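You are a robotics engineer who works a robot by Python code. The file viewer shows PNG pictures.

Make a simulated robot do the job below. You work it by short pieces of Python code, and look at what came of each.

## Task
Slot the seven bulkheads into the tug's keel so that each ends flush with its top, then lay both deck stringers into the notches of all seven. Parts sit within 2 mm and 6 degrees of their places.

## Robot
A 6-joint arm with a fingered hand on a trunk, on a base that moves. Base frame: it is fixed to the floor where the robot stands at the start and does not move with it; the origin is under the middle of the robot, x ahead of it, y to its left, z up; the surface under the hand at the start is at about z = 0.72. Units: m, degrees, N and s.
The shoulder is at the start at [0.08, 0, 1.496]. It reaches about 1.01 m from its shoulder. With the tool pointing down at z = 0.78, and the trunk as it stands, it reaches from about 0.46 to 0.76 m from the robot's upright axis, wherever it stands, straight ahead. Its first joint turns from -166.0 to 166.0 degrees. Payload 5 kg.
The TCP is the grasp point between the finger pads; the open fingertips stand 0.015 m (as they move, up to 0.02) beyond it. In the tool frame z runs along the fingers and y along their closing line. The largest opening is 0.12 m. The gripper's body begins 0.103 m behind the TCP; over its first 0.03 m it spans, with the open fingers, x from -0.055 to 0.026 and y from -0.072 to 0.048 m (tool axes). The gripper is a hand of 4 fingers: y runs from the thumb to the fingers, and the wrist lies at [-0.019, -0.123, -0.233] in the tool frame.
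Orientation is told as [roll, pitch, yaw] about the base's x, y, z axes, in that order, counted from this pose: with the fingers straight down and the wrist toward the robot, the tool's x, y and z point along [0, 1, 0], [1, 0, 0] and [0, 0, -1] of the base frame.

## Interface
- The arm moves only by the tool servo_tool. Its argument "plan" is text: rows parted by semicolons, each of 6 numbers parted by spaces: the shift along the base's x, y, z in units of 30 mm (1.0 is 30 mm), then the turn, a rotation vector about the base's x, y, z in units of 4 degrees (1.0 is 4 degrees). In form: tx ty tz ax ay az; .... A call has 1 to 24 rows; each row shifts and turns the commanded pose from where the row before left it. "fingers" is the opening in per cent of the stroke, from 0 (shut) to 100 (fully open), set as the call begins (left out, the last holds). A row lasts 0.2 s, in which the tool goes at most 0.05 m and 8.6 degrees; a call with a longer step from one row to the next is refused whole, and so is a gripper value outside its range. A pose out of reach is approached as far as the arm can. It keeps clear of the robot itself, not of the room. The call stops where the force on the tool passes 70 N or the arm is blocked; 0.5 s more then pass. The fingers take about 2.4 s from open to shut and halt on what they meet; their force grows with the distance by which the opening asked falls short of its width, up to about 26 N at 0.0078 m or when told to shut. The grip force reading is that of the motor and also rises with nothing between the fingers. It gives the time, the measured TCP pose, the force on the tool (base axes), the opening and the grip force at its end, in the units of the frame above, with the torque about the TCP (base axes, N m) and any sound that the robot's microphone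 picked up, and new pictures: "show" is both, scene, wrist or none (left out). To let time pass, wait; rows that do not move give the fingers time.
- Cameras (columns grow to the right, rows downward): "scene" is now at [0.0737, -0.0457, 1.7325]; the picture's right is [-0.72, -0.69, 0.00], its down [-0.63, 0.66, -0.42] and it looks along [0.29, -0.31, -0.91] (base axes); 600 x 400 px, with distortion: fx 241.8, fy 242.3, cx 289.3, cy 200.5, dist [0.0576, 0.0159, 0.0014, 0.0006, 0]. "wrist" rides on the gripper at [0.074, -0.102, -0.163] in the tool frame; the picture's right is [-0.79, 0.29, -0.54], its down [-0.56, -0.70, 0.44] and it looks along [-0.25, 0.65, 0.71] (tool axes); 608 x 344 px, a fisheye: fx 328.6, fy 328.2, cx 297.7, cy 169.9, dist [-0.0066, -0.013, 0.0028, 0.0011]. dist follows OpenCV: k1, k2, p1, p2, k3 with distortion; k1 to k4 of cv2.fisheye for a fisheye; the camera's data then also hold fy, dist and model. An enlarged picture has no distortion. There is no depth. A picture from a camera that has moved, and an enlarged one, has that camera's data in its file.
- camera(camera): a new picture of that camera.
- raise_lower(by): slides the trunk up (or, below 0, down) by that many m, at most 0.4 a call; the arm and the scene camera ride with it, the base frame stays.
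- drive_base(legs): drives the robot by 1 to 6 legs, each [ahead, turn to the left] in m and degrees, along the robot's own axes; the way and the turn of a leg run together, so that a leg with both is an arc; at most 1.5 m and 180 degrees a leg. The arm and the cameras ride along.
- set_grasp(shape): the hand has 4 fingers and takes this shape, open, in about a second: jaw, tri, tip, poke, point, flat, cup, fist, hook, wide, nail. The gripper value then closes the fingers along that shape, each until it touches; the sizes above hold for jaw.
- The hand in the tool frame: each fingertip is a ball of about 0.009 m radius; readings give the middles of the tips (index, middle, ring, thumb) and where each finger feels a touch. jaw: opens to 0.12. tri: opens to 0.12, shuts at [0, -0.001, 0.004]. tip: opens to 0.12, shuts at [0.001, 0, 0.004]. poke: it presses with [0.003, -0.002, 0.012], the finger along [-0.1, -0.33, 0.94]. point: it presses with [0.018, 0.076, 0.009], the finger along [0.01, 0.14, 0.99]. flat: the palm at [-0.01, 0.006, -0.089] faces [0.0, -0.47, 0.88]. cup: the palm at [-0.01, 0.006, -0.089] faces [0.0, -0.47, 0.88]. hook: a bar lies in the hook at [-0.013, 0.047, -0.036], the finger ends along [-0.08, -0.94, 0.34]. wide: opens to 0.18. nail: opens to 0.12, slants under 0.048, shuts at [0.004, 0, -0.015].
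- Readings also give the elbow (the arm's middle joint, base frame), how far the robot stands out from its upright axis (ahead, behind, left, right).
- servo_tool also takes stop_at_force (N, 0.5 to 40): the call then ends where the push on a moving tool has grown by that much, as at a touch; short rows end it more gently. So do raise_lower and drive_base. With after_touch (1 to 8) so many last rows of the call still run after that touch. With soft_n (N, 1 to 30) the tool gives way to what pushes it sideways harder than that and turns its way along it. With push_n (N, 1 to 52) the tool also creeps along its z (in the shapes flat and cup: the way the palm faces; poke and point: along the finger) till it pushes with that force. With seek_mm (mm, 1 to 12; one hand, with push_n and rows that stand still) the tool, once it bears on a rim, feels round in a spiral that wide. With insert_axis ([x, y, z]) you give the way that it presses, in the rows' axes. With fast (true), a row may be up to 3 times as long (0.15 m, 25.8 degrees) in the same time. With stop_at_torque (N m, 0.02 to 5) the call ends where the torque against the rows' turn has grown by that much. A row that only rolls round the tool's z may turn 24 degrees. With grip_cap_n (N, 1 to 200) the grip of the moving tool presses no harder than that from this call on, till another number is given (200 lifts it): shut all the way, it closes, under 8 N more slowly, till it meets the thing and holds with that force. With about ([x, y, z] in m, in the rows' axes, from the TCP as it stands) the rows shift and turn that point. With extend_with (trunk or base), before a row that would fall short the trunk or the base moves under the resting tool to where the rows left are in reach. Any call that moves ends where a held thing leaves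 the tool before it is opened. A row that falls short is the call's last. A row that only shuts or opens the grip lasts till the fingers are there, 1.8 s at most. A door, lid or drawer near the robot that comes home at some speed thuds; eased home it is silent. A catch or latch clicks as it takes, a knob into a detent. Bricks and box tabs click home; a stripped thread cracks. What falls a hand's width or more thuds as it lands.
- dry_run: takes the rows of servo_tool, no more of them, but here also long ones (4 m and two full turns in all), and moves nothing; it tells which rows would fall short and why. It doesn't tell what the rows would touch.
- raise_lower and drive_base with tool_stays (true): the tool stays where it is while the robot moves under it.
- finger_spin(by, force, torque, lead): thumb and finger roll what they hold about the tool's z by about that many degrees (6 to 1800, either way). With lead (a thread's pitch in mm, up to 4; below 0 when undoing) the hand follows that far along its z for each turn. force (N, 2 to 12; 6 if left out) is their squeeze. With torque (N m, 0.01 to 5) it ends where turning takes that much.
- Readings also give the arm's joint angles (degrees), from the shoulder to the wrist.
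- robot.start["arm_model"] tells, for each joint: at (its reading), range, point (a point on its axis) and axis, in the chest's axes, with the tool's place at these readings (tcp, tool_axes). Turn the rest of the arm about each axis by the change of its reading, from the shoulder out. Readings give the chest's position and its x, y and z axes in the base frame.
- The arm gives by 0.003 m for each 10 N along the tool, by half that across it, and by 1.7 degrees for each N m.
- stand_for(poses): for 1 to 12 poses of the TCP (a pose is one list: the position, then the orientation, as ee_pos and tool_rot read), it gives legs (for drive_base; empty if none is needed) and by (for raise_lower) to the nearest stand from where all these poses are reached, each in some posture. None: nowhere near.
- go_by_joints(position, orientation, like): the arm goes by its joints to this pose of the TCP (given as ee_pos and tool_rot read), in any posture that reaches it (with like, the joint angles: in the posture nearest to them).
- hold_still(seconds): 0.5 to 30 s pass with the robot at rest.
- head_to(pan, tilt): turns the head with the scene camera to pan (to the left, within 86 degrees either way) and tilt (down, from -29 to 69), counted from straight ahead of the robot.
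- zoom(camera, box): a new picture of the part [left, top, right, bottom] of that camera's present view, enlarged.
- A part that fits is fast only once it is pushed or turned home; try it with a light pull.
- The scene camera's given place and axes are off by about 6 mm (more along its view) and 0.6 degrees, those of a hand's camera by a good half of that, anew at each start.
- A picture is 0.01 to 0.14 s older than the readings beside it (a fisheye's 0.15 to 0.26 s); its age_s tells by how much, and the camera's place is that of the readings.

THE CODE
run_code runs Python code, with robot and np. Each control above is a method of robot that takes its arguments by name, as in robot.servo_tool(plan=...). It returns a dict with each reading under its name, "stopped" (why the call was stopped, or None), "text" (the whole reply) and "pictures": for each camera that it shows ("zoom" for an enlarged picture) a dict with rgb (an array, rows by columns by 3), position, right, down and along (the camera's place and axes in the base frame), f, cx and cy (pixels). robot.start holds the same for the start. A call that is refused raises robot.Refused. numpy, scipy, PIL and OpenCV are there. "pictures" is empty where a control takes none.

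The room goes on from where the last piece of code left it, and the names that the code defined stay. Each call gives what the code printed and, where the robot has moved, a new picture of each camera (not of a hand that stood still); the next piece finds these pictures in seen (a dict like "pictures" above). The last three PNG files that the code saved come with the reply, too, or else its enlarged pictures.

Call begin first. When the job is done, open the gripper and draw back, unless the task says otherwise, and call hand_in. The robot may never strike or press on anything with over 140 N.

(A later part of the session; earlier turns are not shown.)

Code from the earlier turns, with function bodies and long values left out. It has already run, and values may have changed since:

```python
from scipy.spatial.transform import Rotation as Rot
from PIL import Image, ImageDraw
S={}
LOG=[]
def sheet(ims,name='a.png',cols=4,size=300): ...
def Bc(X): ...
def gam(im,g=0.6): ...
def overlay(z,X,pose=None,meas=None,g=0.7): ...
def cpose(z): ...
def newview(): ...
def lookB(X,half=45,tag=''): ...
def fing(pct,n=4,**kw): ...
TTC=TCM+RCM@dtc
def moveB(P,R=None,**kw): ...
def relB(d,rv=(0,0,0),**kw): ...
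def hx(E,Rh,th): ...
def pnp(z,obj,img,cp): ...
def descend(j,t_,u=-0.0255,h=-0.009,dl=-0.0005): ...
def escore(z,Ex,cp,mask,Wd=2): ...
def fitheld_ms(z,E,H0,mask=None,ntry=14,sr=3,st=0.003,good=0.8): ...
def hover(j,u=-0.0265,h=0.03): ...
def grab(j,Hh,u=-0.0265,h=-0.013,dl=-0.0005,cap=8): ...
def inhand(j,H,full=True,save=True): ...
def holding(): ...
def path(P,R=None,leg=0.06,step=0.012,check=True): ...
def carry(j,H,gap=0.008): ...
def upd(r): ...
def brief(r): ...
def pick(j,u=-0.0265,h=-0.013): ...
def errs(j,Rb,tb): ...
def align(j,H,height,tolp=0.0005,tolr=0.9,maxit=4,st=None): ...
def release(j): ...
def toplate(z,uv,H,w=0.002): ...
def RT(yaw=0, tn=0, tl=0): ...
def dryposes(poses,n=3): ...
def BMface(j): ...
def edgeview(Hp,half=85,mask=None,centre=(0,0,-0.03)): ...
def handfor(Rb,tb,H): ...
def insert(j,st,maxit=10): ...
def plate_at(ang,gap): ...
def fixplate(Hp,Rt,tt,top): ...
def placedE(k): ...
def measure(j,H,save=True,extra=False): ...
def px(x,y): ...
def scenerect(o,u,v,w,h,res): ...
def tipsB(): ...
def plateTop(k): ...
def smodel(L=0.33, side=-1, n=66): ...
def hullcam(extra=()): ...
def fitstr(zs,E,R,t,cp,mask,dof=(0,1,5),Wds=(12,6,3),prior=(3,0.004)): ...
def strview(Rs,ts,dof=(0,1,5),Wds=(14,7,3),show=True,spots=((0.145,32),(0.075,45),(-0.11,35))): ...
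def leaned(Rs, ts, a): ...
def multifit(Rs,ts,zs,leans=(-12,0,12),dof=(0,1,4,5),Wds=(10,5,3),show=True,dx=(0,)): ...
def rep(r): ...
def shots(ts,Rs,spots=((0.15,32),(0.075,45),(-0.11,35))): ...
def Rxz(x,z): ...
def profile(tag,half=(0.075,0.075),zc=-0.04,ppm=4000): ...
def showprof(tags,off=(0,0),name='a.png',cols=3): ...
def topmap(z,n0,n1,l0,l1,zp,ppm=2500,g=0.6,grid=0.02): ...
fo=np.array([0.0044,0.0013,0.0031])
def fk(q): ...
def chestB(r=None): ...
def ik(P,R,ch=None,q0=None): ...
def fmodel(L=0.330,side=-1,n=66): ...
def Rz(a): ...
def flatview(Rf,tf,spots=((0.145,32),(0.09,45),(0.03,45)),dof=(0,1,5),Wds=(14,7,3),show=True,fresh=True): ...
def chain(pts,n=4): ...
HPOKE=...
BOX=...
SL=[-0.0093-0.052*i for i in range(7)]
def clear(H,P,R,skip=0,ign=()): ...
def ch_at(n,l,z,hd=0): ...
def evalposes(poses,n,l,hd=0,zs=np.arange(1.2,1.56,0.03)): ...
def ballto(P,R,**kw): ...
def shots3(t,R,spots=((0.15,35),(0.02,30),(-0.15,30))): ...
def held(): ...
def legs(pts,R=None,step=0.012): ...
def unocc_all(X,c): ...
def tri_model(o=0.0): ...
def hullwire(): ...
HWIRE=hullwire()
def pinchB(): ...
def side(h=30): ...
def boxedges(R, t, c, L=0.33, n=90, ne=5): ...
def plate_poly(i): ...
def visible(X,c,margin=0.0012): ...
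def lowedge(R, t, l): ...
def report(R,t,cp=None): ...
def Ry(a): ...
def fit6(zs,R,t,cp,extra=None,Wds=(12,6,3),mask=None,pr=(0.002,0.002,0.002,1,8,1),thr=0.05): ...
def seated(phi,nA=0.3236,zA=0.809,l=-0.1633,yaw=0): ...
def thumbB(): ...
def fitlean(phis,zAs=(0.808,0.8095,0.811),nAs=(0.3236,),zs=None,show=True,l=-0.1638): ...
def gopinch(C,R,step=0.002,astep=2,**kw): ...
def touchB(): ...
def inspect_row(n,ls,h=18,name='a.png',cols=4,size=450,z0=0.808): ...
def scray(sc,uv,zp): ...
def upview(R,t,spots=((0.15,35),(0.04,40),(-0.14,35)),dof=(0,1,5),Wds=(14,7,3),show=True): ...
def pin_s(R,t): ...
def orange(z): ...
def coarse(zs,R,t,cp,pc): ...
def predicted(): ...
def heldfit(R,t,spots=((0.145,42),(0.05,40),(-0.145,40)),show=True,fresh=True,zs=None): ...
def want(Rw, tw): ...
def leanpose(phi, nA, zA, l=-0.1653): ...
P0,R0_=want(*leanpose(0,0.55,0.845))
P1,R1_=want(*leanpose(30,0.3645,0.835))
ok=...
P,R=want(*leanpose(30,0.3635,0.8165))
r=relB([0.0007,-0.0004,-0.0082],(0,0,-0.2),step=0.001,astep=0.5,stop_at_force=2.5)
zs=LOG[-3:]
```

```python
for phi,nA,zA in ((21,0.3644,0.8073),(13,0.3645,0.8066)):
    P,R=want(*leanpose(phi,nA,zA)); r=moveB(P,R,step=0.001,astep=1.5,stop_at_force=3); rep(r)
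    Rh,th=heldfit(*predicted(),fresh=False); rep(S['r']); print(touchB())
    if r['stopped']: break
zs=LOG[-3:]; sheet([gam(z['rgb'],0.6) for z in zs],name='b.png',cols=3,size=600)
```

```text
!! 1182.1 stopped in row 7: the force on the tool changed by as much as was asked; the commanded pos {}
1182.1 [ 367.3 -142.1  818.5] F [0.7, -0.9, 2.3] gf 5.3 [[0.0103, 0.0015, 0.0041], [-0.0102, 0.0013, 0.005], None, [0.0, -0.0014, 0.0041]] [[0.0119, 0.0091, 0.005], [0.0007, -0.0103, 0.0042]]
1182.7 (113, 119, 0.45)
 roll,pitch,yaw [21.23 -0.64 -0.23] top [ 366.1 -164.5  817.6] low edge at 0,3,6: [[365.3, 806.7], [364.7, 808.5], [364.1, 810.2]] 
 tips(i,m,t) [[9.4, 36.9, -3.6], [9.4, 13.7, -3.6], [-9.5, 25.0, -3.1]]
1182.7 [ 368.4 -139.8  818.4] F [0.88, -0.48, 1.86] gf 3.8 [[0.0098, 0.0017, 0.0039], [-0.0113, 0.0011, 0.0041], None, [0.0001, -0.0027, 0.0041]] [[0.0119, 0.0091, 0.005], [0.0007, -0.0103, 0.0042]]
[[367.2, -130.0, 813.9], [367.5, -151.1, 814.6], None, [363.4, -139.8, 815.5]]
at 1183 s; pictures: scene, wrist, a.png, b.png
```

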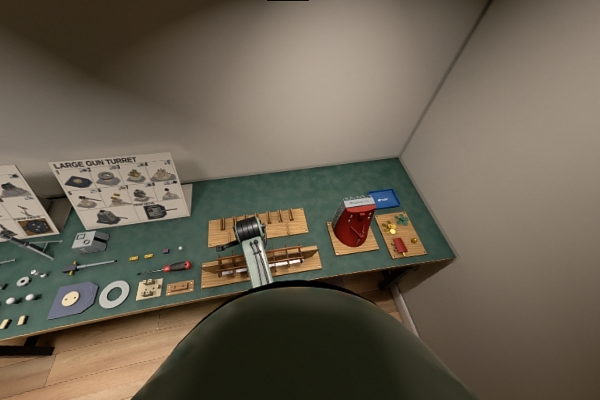

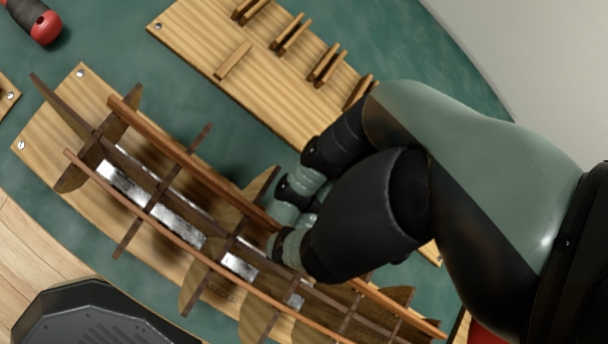

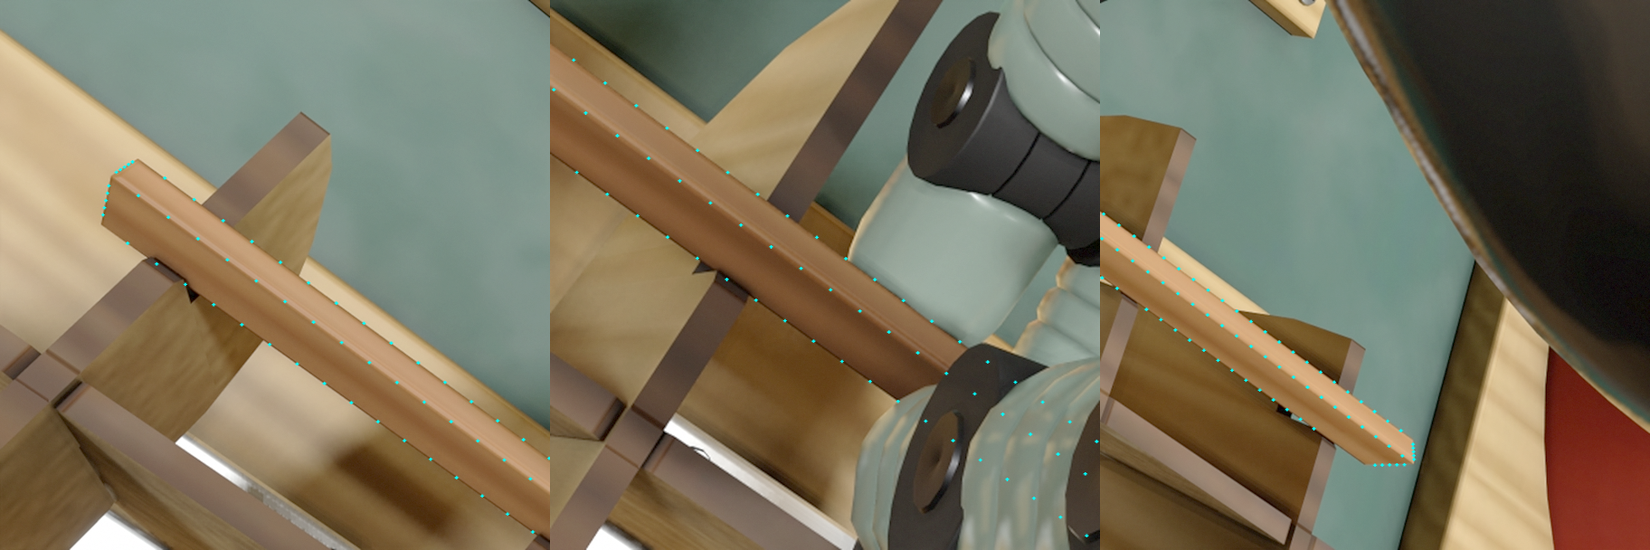

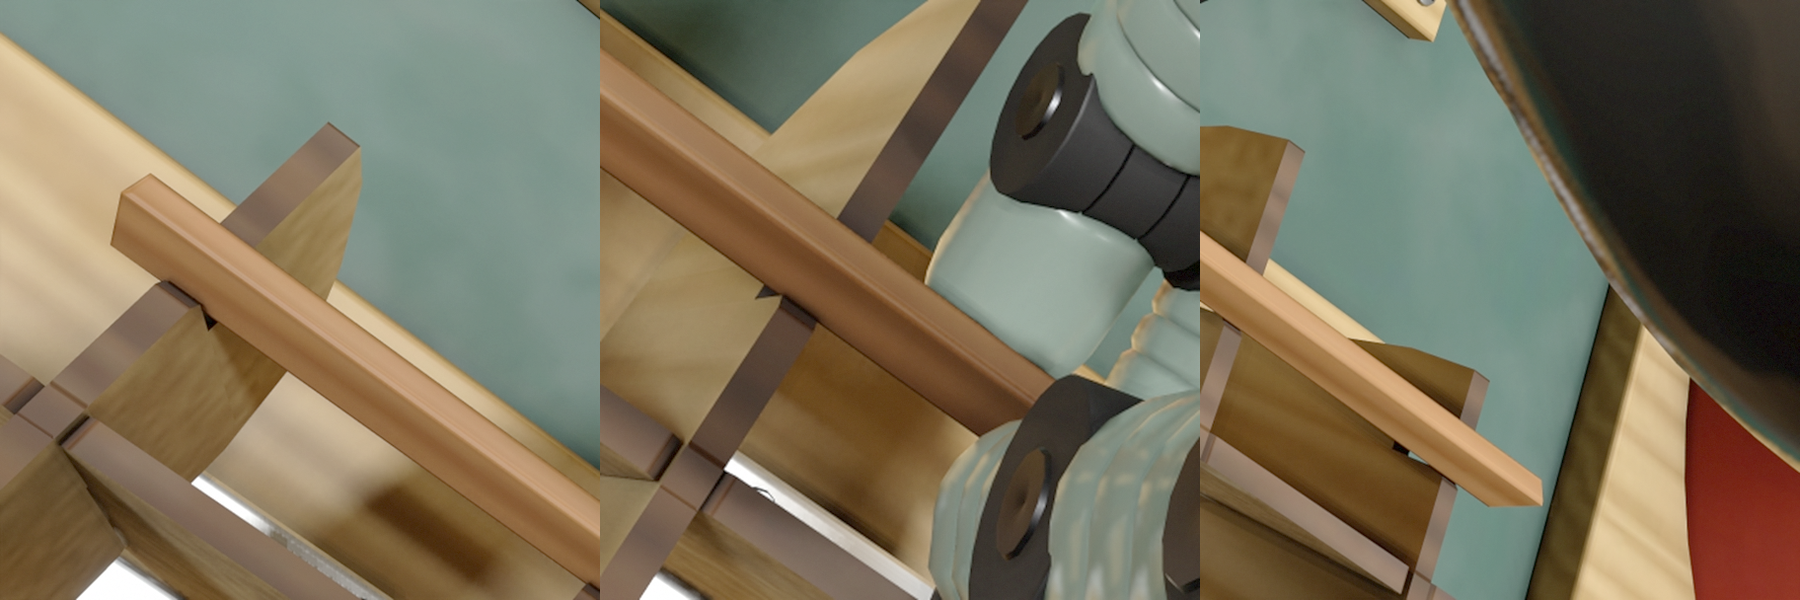

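```python
P,R=want(*leanpose(14,0.3648,0.8070)); R=Rot.from_euler('x',0.3,degrees=True).as_matrix()@R
r=moveB(P,R,step=0.001,astep=1.2,stop_at_force=4); rep(r)
Rh,th=heldfit(*predicted(),fresh=False); rep(S['r']); print(touchB())
zs=[lookB((0.3636,l,0.812),h) for l,h in ((SL[0],22),(SL[1],22),(SL[2],25),(SL[4],25),(SL[5],20),(SL[6],18))]; sheet([gam(z['rgb'],0.6) for z in zs],name='b.png',cols=3,size=500)
```

```text
1184.8 [ 367.9 -142.   816.5] F [1.3, -0.6, 1.2] gf 4.1 [[0.011, 0.002, 0.0042], [-0.0108, 0.001, 0.0046], None, [0.0017, -0.005, 0.0046]] [[0.0109, 0.0103, 0.0046], [0.0006, -0.0105, 0.0026]]
1185.3 (100, 107, 0.42)
 roll,pitch,yaw [14.62 -0.16 -0.24] top [ 366.7 -166.   815.1] low edge at 0,3,6: [[367.0, 805.4], [366.4, 805.9], [365.7, 806.3]] 
 tips(i,m,t) [[9.9, 35.9, -2.3], [10.1, 13.9, -2.2], [-9.6, 24.6, -2.3]]
1185.3 [ 368.  -142.   816.8] F [1.52, -0.33, 0.87] gf 4.2 [[0.0105, 0.0032, 0.0035], [-0.0107, 0.0023, 0.0052], None, [0.0007, -0.0058, 0.0063]] [[0.0109, 0.0103, 0.0046], [0.0005, -0.0097, 0.0041]]
[[369.2, -130.9, 812.9], [368.9, -152.1, 811.8], None, [360.3, -141.1, 812.2]]
at 1185 s; pictures: scene, wrist, a.png, b.png
```

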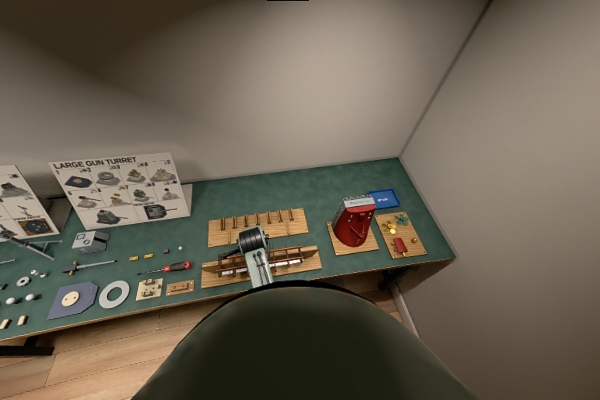

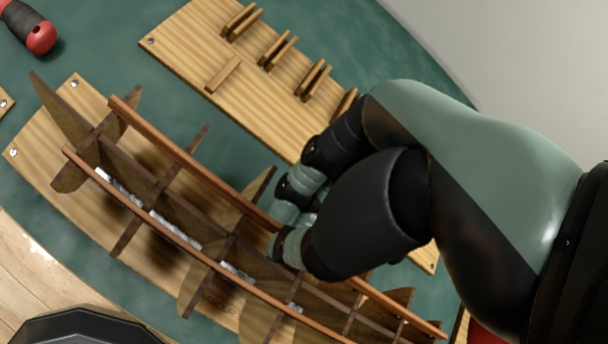

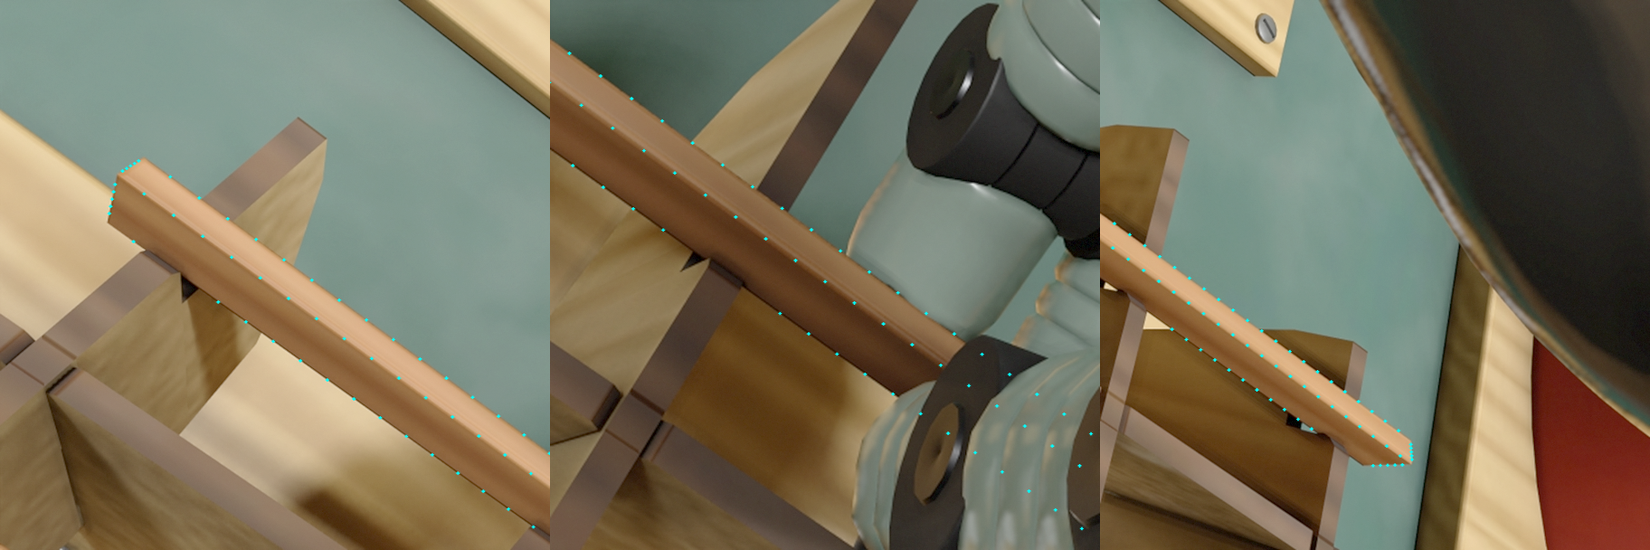

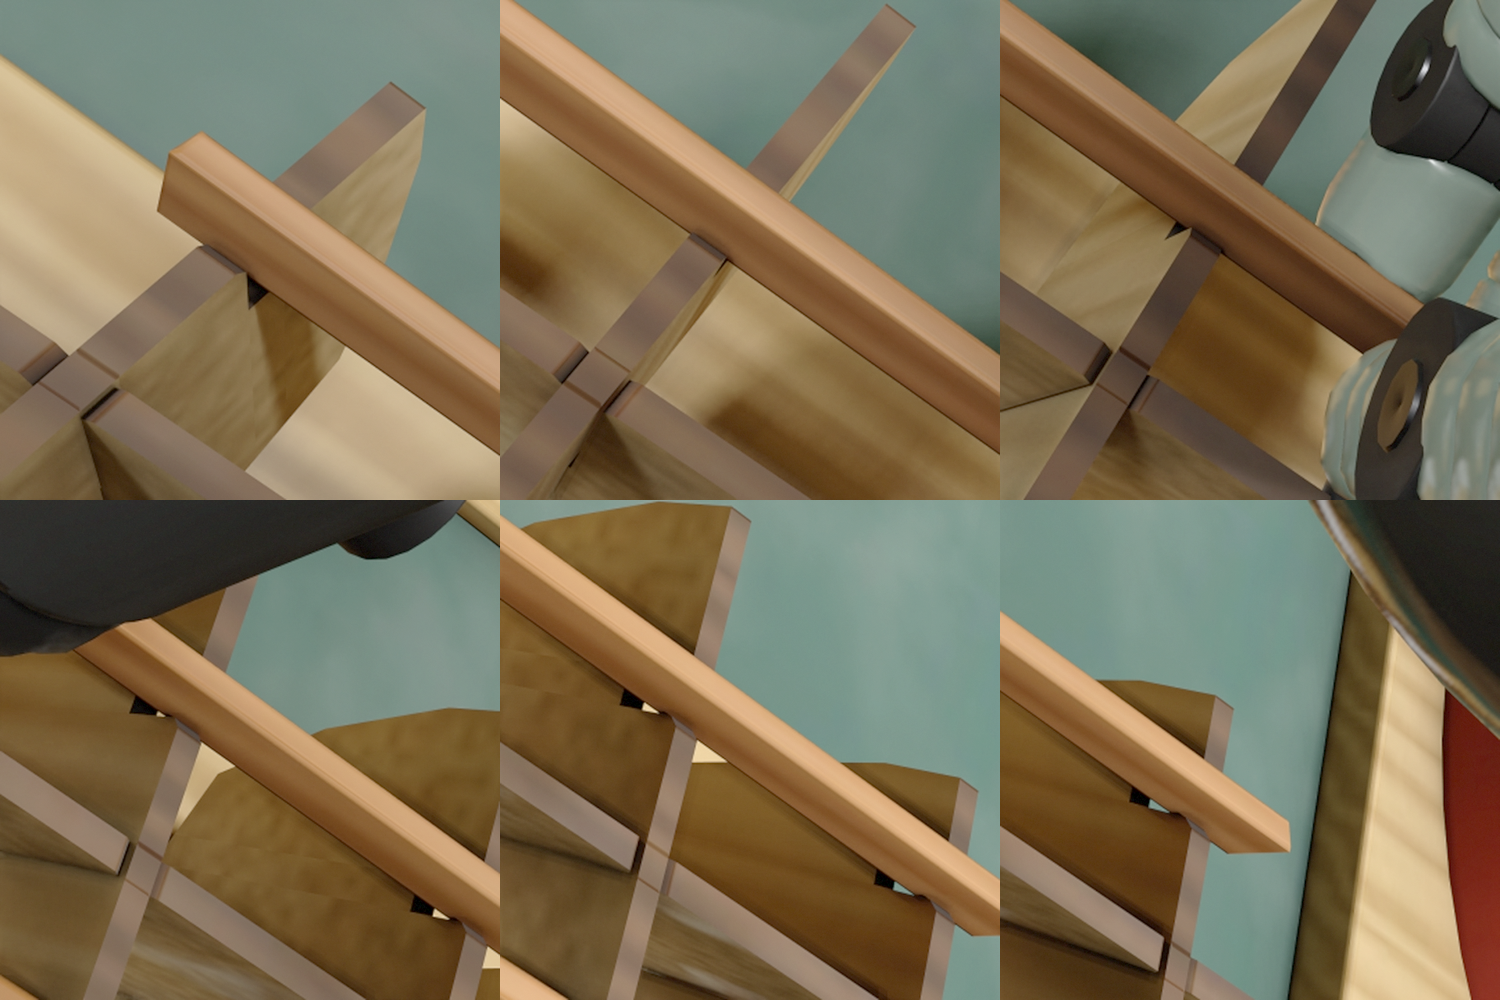

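```python
def row(n,spots=((0,22),(1,22),(2,25),(4,25),(5,20),(6,18))): return [gam(lookB((n,SL[i],0.81),h)['rgb'],0.6) for i,h in spots]
r=fing(6,n=5); newview(); rep(S['r'])
sheet(row(0.3636),name='a.png',cols=3,size=500)
```

```text
1188.0 [ 370.  -142.2  818.8] F [6.52, -1.1, 1.36] gf 0.0 [None, None, None, [0.0027, -0.0174, 0.0104]] [[0.011, 0.0127, 0.004], [0.0005, -0.0125, 0.0045]]
at 1188 s; pictures: scene, wrist, a.png
```

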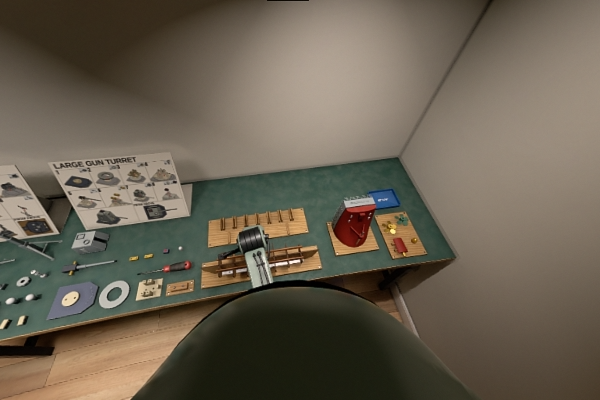

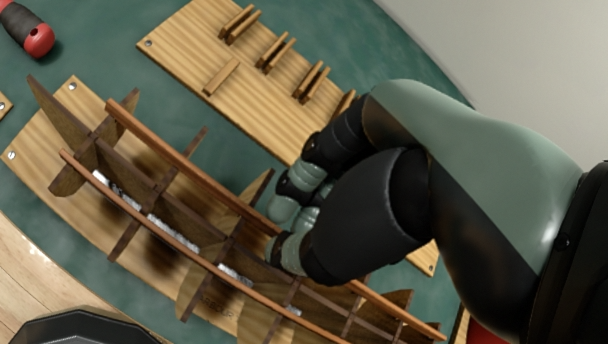

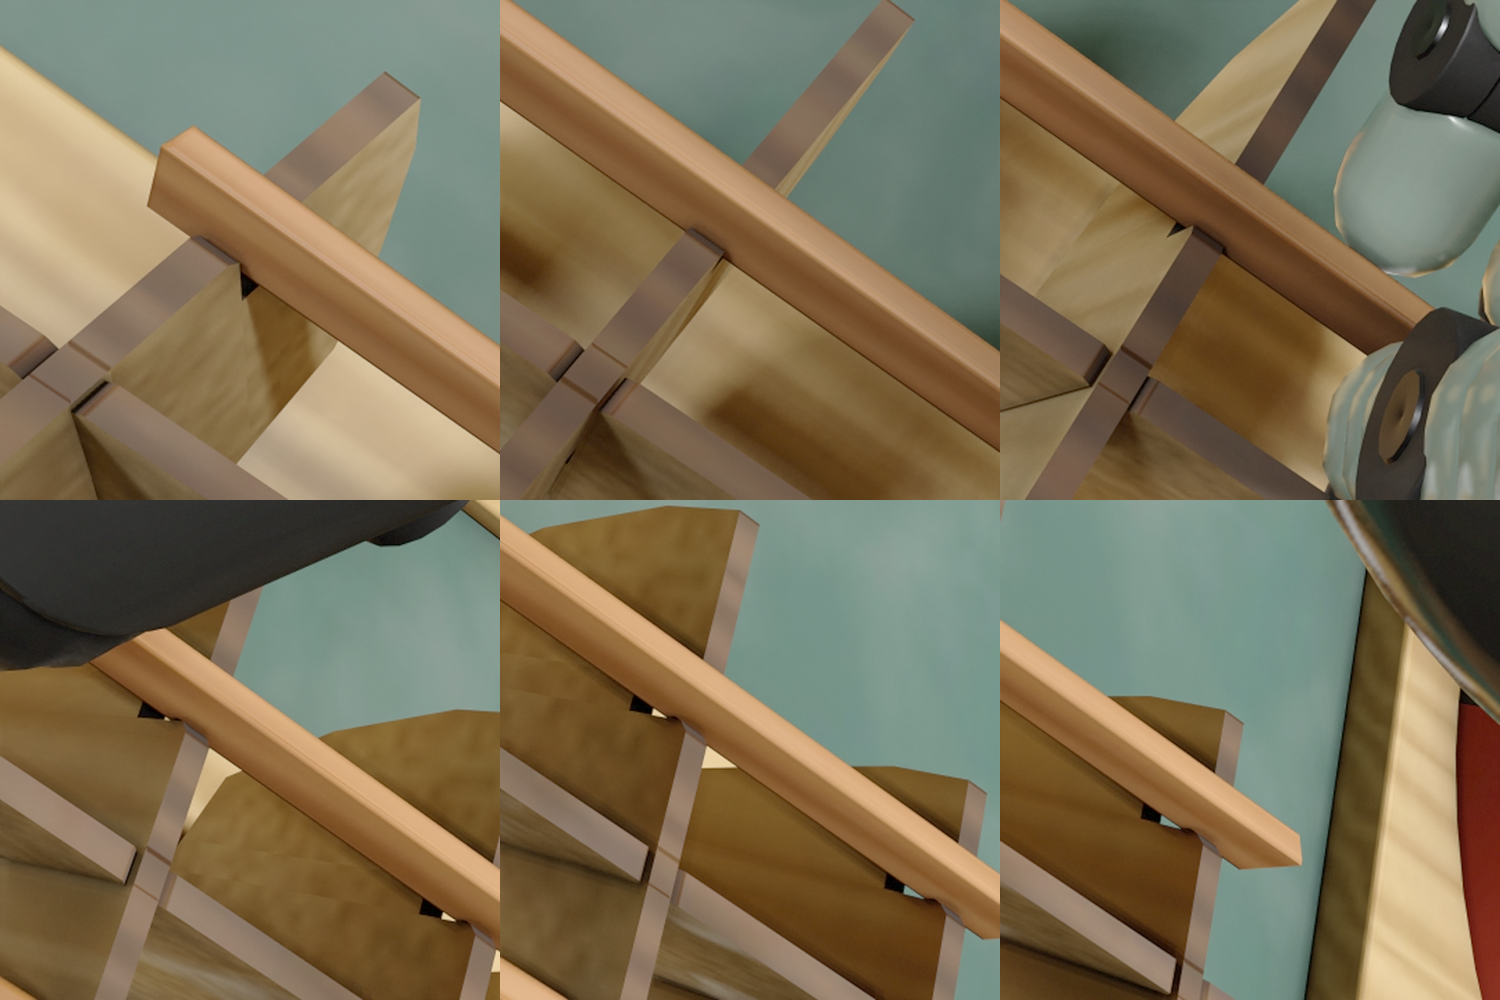

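```python
r=relB([0.001,0,0.006],step=0.0015); newview(); rep(S['r']); print((tipsB()*1000).round(1)[[0,1,3]])
zs=[lookB(th+Rh[:,1]*a,h) for a,h in ((0.145,42),(0.05,40),(-0.145,40))]
def restfit(R,t,zs):
    (R,t),E,q=fit6(zs,R,t,cpose(S['w']),Wds=(14,7,3),pr=(0.001,0.002,0.002,0.15,6,0.15),thr=0.04); print(q); report(R,t)
    sheet([overlay(z,hx(E,R,t)[:,:3],cpose(S['w']),g=0.6) for z in zs],cols=3,size=550); return R,t
Rh,th=restfit(*leanpose(14,0.365,0.807,l=-0.166),zs)
```

```text
1190.0 [ 366.9 -143.3  824.2] F [0.15, -0.11, -0.47] gf 0.1 None [[0.0105, 0.0122, 0.0059], [0.0004, -0.0136, 0.0032]]
[[ 376.9 -131.7  815.3]
 [ 379.2 -153.1  816.8]
 [ 352.8 -142.8  823.6]]
(60, 64, 0.32)
 roll,pitch,yaw [27.24  0.01  0.07] top [ 366.3 -167.3  813.8] low edge at 0,3,6: [[363.8, 804.9], [364.0, 804.8], [364.2, 804.8]] 
 tips(i,m,t) [[8.8, 35.6, 6.2], [10.0, 14.2, 8.6], [-16.5, 24.6, 2.6]]
at 1190 s; pictures: scene, wrist, a.png
```

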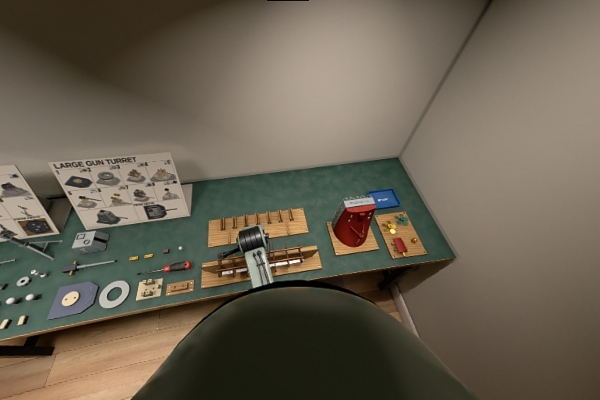

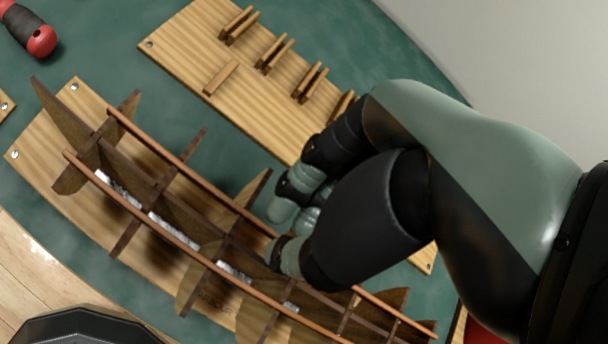

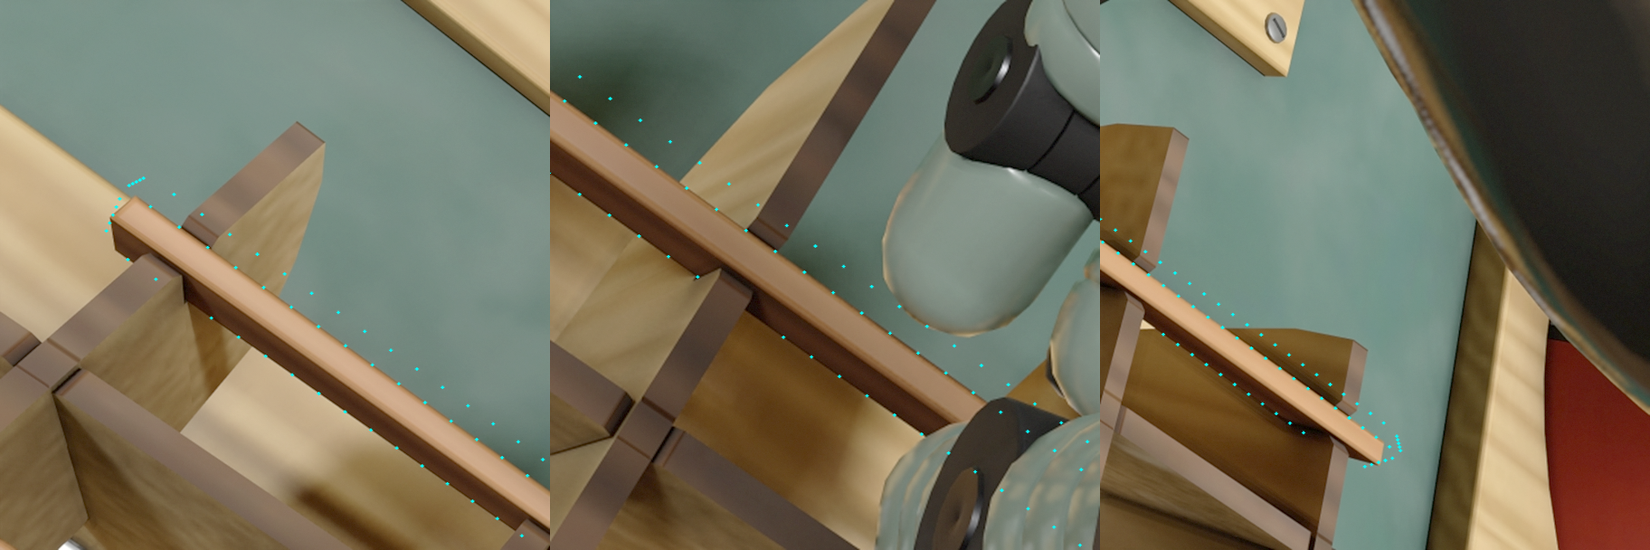

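```python
r=relB([0.004,0,0.035],step=0.008); r=fing(30,n=4)
ims=[]; VV=[]
for lc,i in ((SL[0],0),(SL[6],6)):
    R=RT(0,0,20); off=R@TTC
    camP=np.array([0.335,lc,1.04 if i==0 else 1.06]); P=camP-off; print(P)
    if i==6: R=RT(0,0,20); P=np.array([0.3436,lc+0.02,1.07])-off; P[2]=max(P[2],0.88); print(P,clear(tri_model(15),P,R))
    VV.append((P,R))
print(dryposes([VV[0]],n=4))
r=moveB(VV[0][0],VV[0][1],step=0.012,astep=3); newview(); print(cpose(S['w'])[1])
z=lookB((0.3436,-0.02,0.811),80); Image.fromarray(topmap(z,0.295,0.395,-0.07,0.02,0.811,ppm=10000,grid=0.005)).save('a.png')
Image.fromarray(S['w']['rgb']).resize((1216,688)).save('b.png')
```

```text
[ 0.3767 -0.0797  0.8488]
[ 0.3767 -0.3917  0.8688]
[ 0.3853 -0.3717  0.88  ] (np.float64(0.06390425971134411), 'b6', 0)
every row is in reach
[ 0.3359 -0.0081  1.0397]
at 1195 s; pictures: scene, wrist, a.png, b.png
```

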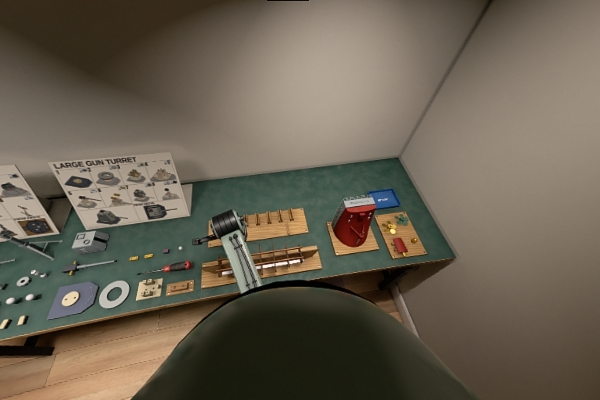

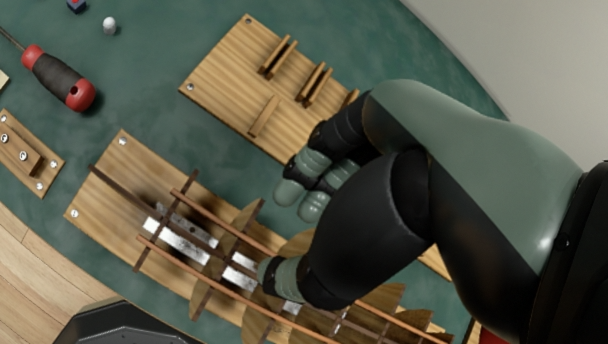

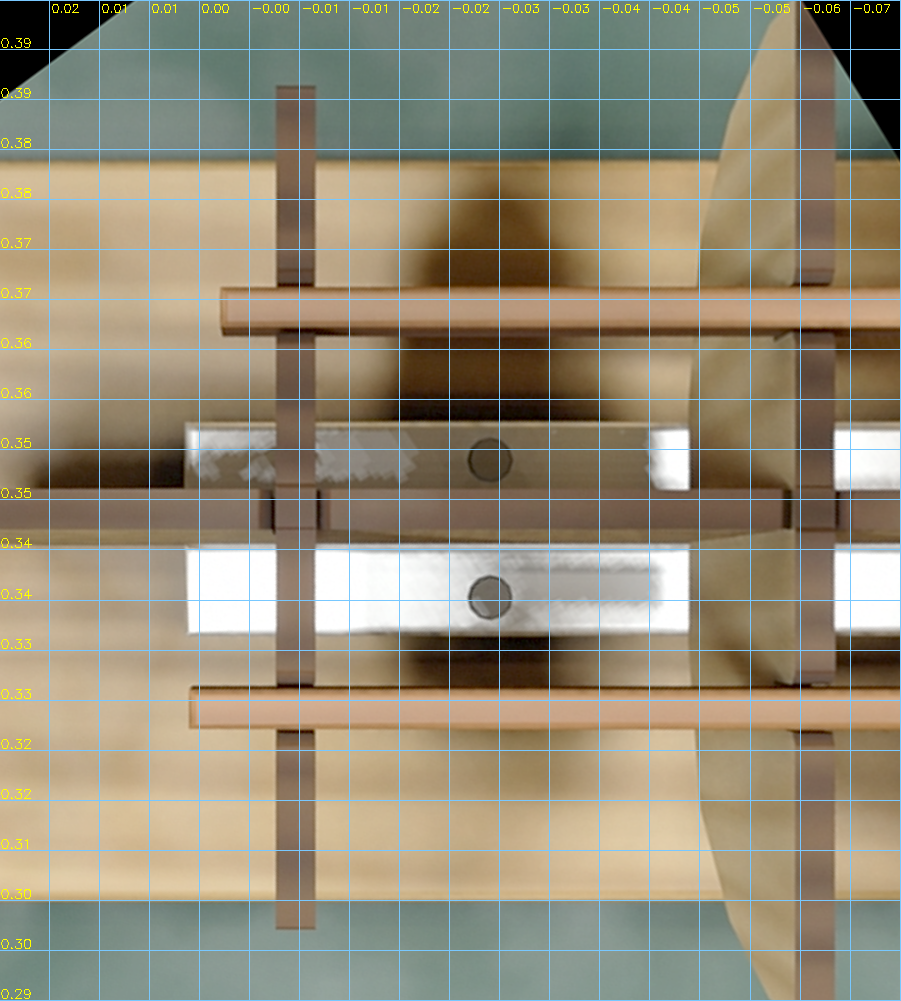

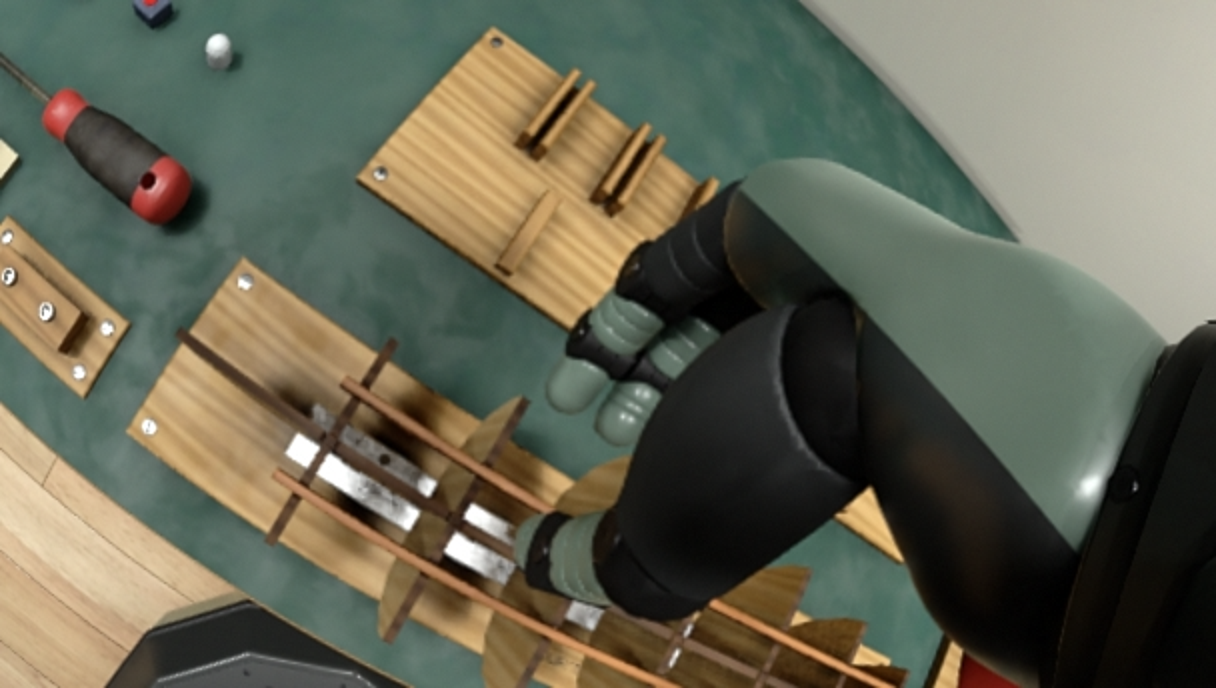

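```python
R20=RT(0,0,20)
print(dryposes([((0.3767,-0.0797,0.885),R20),((0.3853,-0.3717,0.885),R20)]))
Ht=tri_model(15)
for P in [(0.3767,-0.0797,0.885),(0.38,-0.22,0.885),(0.3853,-0.3717,0.88)]:
    print(clear(Ht,np.array(P),R20))
```

```text
every row is in reach
(np.float64(0.051167484512770305), 'b1', 0)
(np.float64(0.05105331258413893), 'b4', 0)
(np.float64(0.06392625336812795), 'b6', 0)
at 1195 s; pictures: scene, wrist
```

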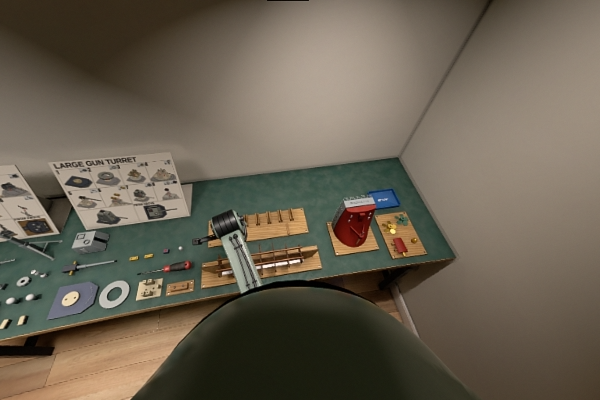

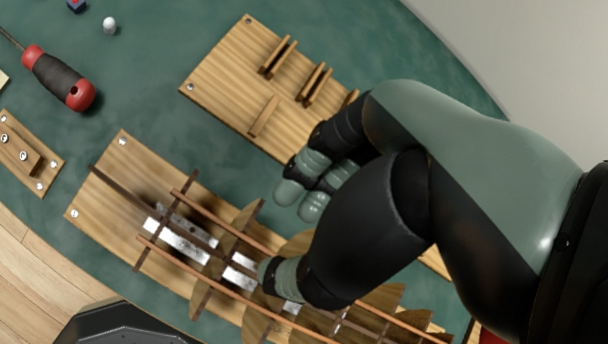

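```python
r=moveB((0.3767,-0.0797,0.885),R20,step=0.02,stop_at_force=None) if False else moveB((0.3767,-0.0797,0.885),R20,step=0.02)
r=moveB((0.3853,-0.3717,0.885),R20,step=0.02); rep(r)
r=moveB((0.3853,-0.3717,0.88),R20,step=0.01); rep(r)
newview()
z=lookB((0.3436,-0.3213,0.811),half=50)
im=topmap(z,0.3036,0.3836,-0.3613,-0.2813,0.811,ppm=10000,grid=1)
Image.fromarray(im).save('rend.png')
```

```text
1199.6 [ 384.2 -371.9  883.4] F [-0.2, 0.0, -0.1] gf 0.1 None [[0.0109, 0.0265, 0.0049], [-0.0003, -0.028, 0.0037]]
1200.0 [ 385.7 -371.9  881.7] F [-0.3, 0.1, -0.6] gf 0.1 None [[0.0109, 0.0265, 0.0049], [-0.0003, -0.028, 0.0037]]
at 1201 s; pictures: scene, wrist, rend.png
```

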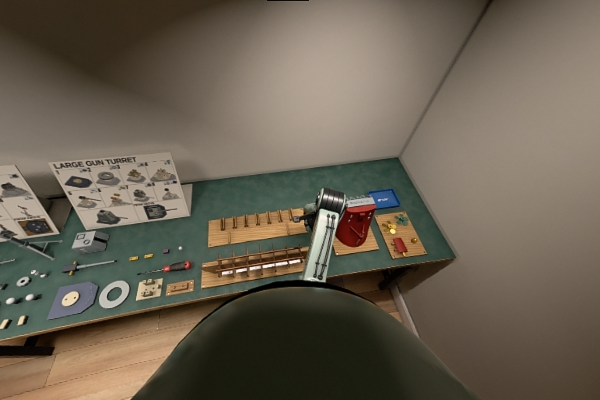

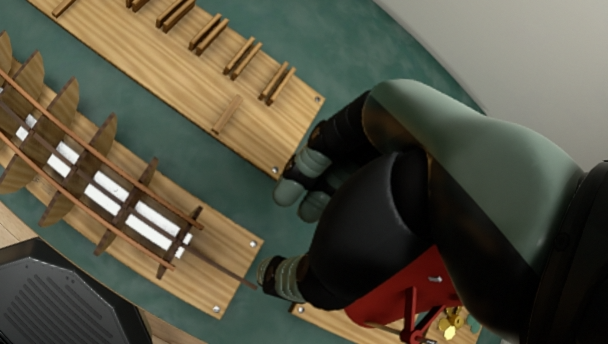

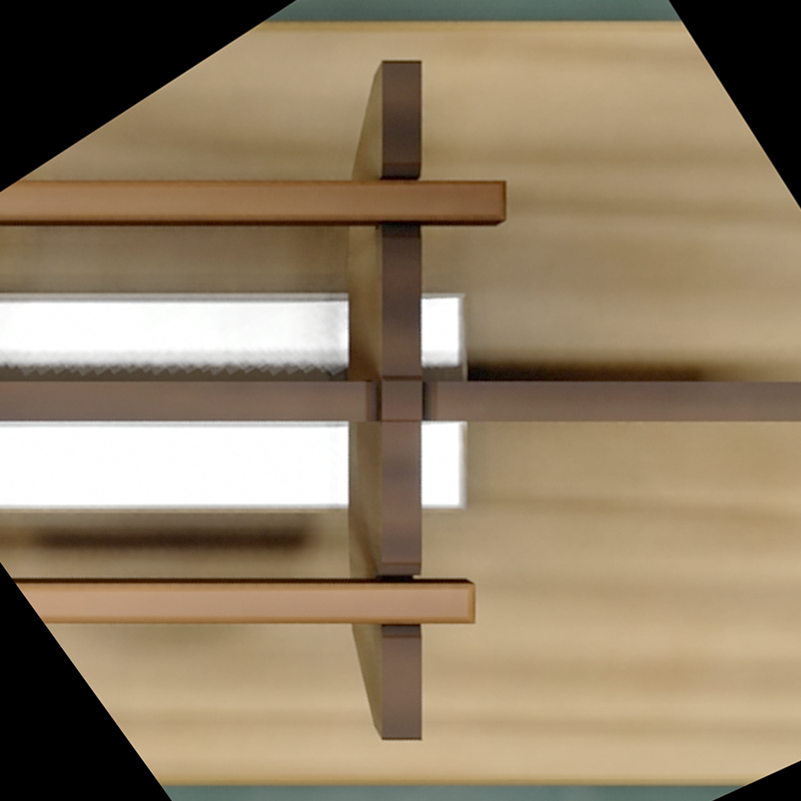

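```python
print(HPOKE[:8]*1000, len(HPOKE))
BOX['str2']=(0.3616,0.3656,-0.332,-0.002,0.8,0.811)
for tl in (-10,0,10,20):
    R=RT(0,0,tl)
    for nm,Pb in (('far',(0.3636,-0.342,0.808)),('near',(0.3236,0.011,0.808))):
        P=np.array(Pb)-R@fo
        print(tl,nm,clear(HPOKE,P,R,ign=('str1','str2')),clear(HPOKE,P,R,skip=3,ign=()),ik(P,R)[:3])
```

```text
[[  4.       1.       3.       9.    ]
 [  4.6667   3.3333  -2.6667   9.3333]
 [  5.3333   5.6667  -8.3333   9.6667]
 [  6.       8.     -14.      10.    ]
 [  6.       8.     -14.      10.    ]
 [  7.      11.6667 -24.3333  10.5   ]
 [  8.      15.3333 -34.6667  11.    ]
 [  9.      19.     -45.      11.5   ]] 72
-10 far (np.float64(0.008361722481332141), 'b6', 1) (np.float64(0.0072720223300697575), 'str2', 3) (array([ 24., -14.,   0., 103.,  31., -52., -44.]), 0.0, 44)
-10 near (np.float64(0.007899999999999999), 'b0', 0) (np.float64(0.009660181977042536), 'str1', 3) (array([-55., -14.,   0., 103., -38., -59.,  57.]), 0.0, 44)
0 far (np.float64(0.008318169592920805), 'b6', 1) (np.float64(0.007072199623950047), 'str2', 3) (array([ 20.,  -9.,   0., 103.,  20., -62., -34.]), 0.0, 44)
0 near (np.float64(0.006364206325434845), 'keel', 2) (np.float64(0.00806931099959267), 'keel', 3) (array([-50., -10.,   0., 104., -25., -66.,  45.]), 0.0, 43)
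10 far (np.float64(0.008254482433152023), 'b6', 1) (np.float64(0.006986141355528998), 'str2', 3) (array([ 16.,  -4.,   0., 101.,  12., -73., -27.]), 0.0, 42)
10 near (np.float64(0.004243591799152641), 'keel', 2) (np.float64(0.005225174320343614), 'keel', 3) (array([-45.,  -6.,   0., 103., -16., -75.,  37.]), 0.0, 40)
20 far (np.float64(0.008184982849706311), 'b6', 1) (np.float64(0.0070181904686872545), 'str2', 3) (array([ 13.,   2.,   0.,  97.,   7., -83., -23.]), 0.0, 32)
20 near (np.float64(0.0021143236091003877), 'keel', 2) (np.float64(0.0022652063376126692), 'keel', 3) (array([-41.,  -0.,   0.,  99.,  -9., -84.,  32.]), 0.0, 31)
at 1201 s; pictures: none, as the robot has not moved
```

```python
r=upd(robot.set_grasp(shape='poke')); print(r['fingertips'],r['grip_width'])
Rk=RT(0,0,0)
r=ballto((0.3636,-0.350,0.86),Rk,step=0.015,astep=4); rep(r)
r=ballto((0.3636,-0.350,0.83),Rk,step=0.01); rep(r)
newview()
print((tipsB()*1000).round(1))
z=lookB((0.3536,-0.335,0.811),half=50)
im=topmap(z,0.3036,0.3836,-0.3613,-0.2813,0.811,ppm=10000,grid=1)
Image.fromarray(im).save('rend.png'); Image.fromarray(gam(z['rgb'],0.7)).save('rz.png')
```

```text
[[0.0025, 0.0084, 0.0058], [-0.0104, -0.0045, -0.0525], [-0.0331, -0.0075, -0.0603], [0.013, 0.0, -0.0445]] 0.0001
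1203.6 [ 362.2 -354.9  864.2] F [-0.6, 0.2, 0.2] gf 0.1 None [[0.0036, 0.0032, 0.0039], [0.0079, -0.0044, -0.0485]]
1204.8 [ 362.5 -353.7  832.5] F [-0.2, 0.0, -0.1] gf 0.2 None [[0.0036, 0.0032, 0.0039], [0.0079, -0.0044, -0.0485]]
[[ 365.6 -349.   828. ]
 [ 359.1 -364.5  887.4]
 [ 354.4 -385.7  896.6]
 [ 358.2 -344.9  880.4]]
at 1205 s; pictures: scene, wrist, rend.png, rz.png
```

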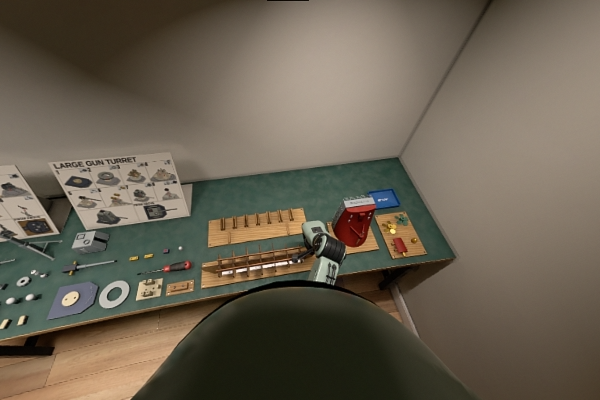

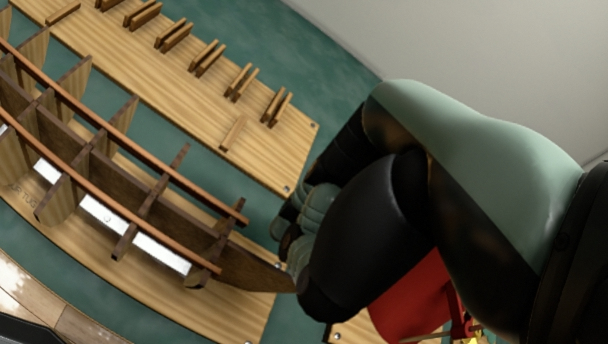

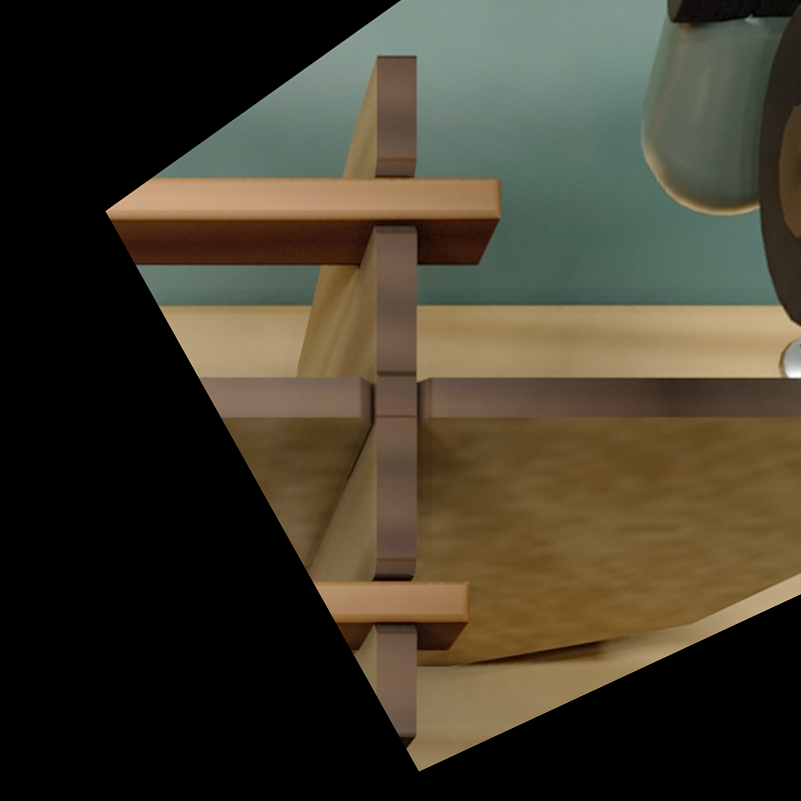

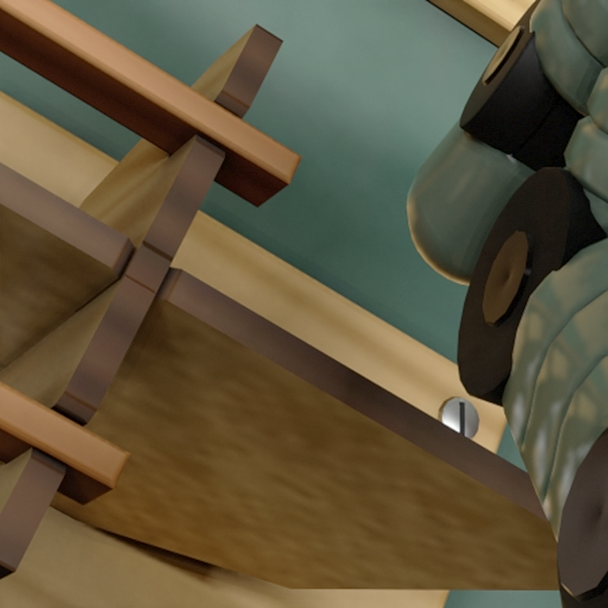

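```python
fo=np.array(S['r']['fingertips'][0])
r=relB((-0.001,0.002,-0.021),step=0.005,stop_at_force=3); rep(r)
def endview(nc,lc,name='e.png',zp=0.811):
    newview(); print('ball',(tipsB()[0]*1000).round(1),S['r'].get('touch'),S['r'].get('mean force'))
    z=lookB((nc,lc,0.811),half=40)
    im=topmap(z,nc-0.025,nc+0.025,lc-0.03,lc+0.03,zp,ppm=14000,grid=1)
    Image.fromarray(im).save(name); return z
z=endview(0.3586,-0.335)
```

```text
1206.8 [ 360.8 -353.2  810. ] F [0.2, 0.4, -0.1] gf 0.1 None [[0.0036, 0.0032, 0.0039], [0.0079, -0.0044, -0.0485]]
ball [ 363.8 -348.6  806.5] None [0.08, 0.64, 0.28]
at 1207 s; pictures: scene, wrist, e.png
```

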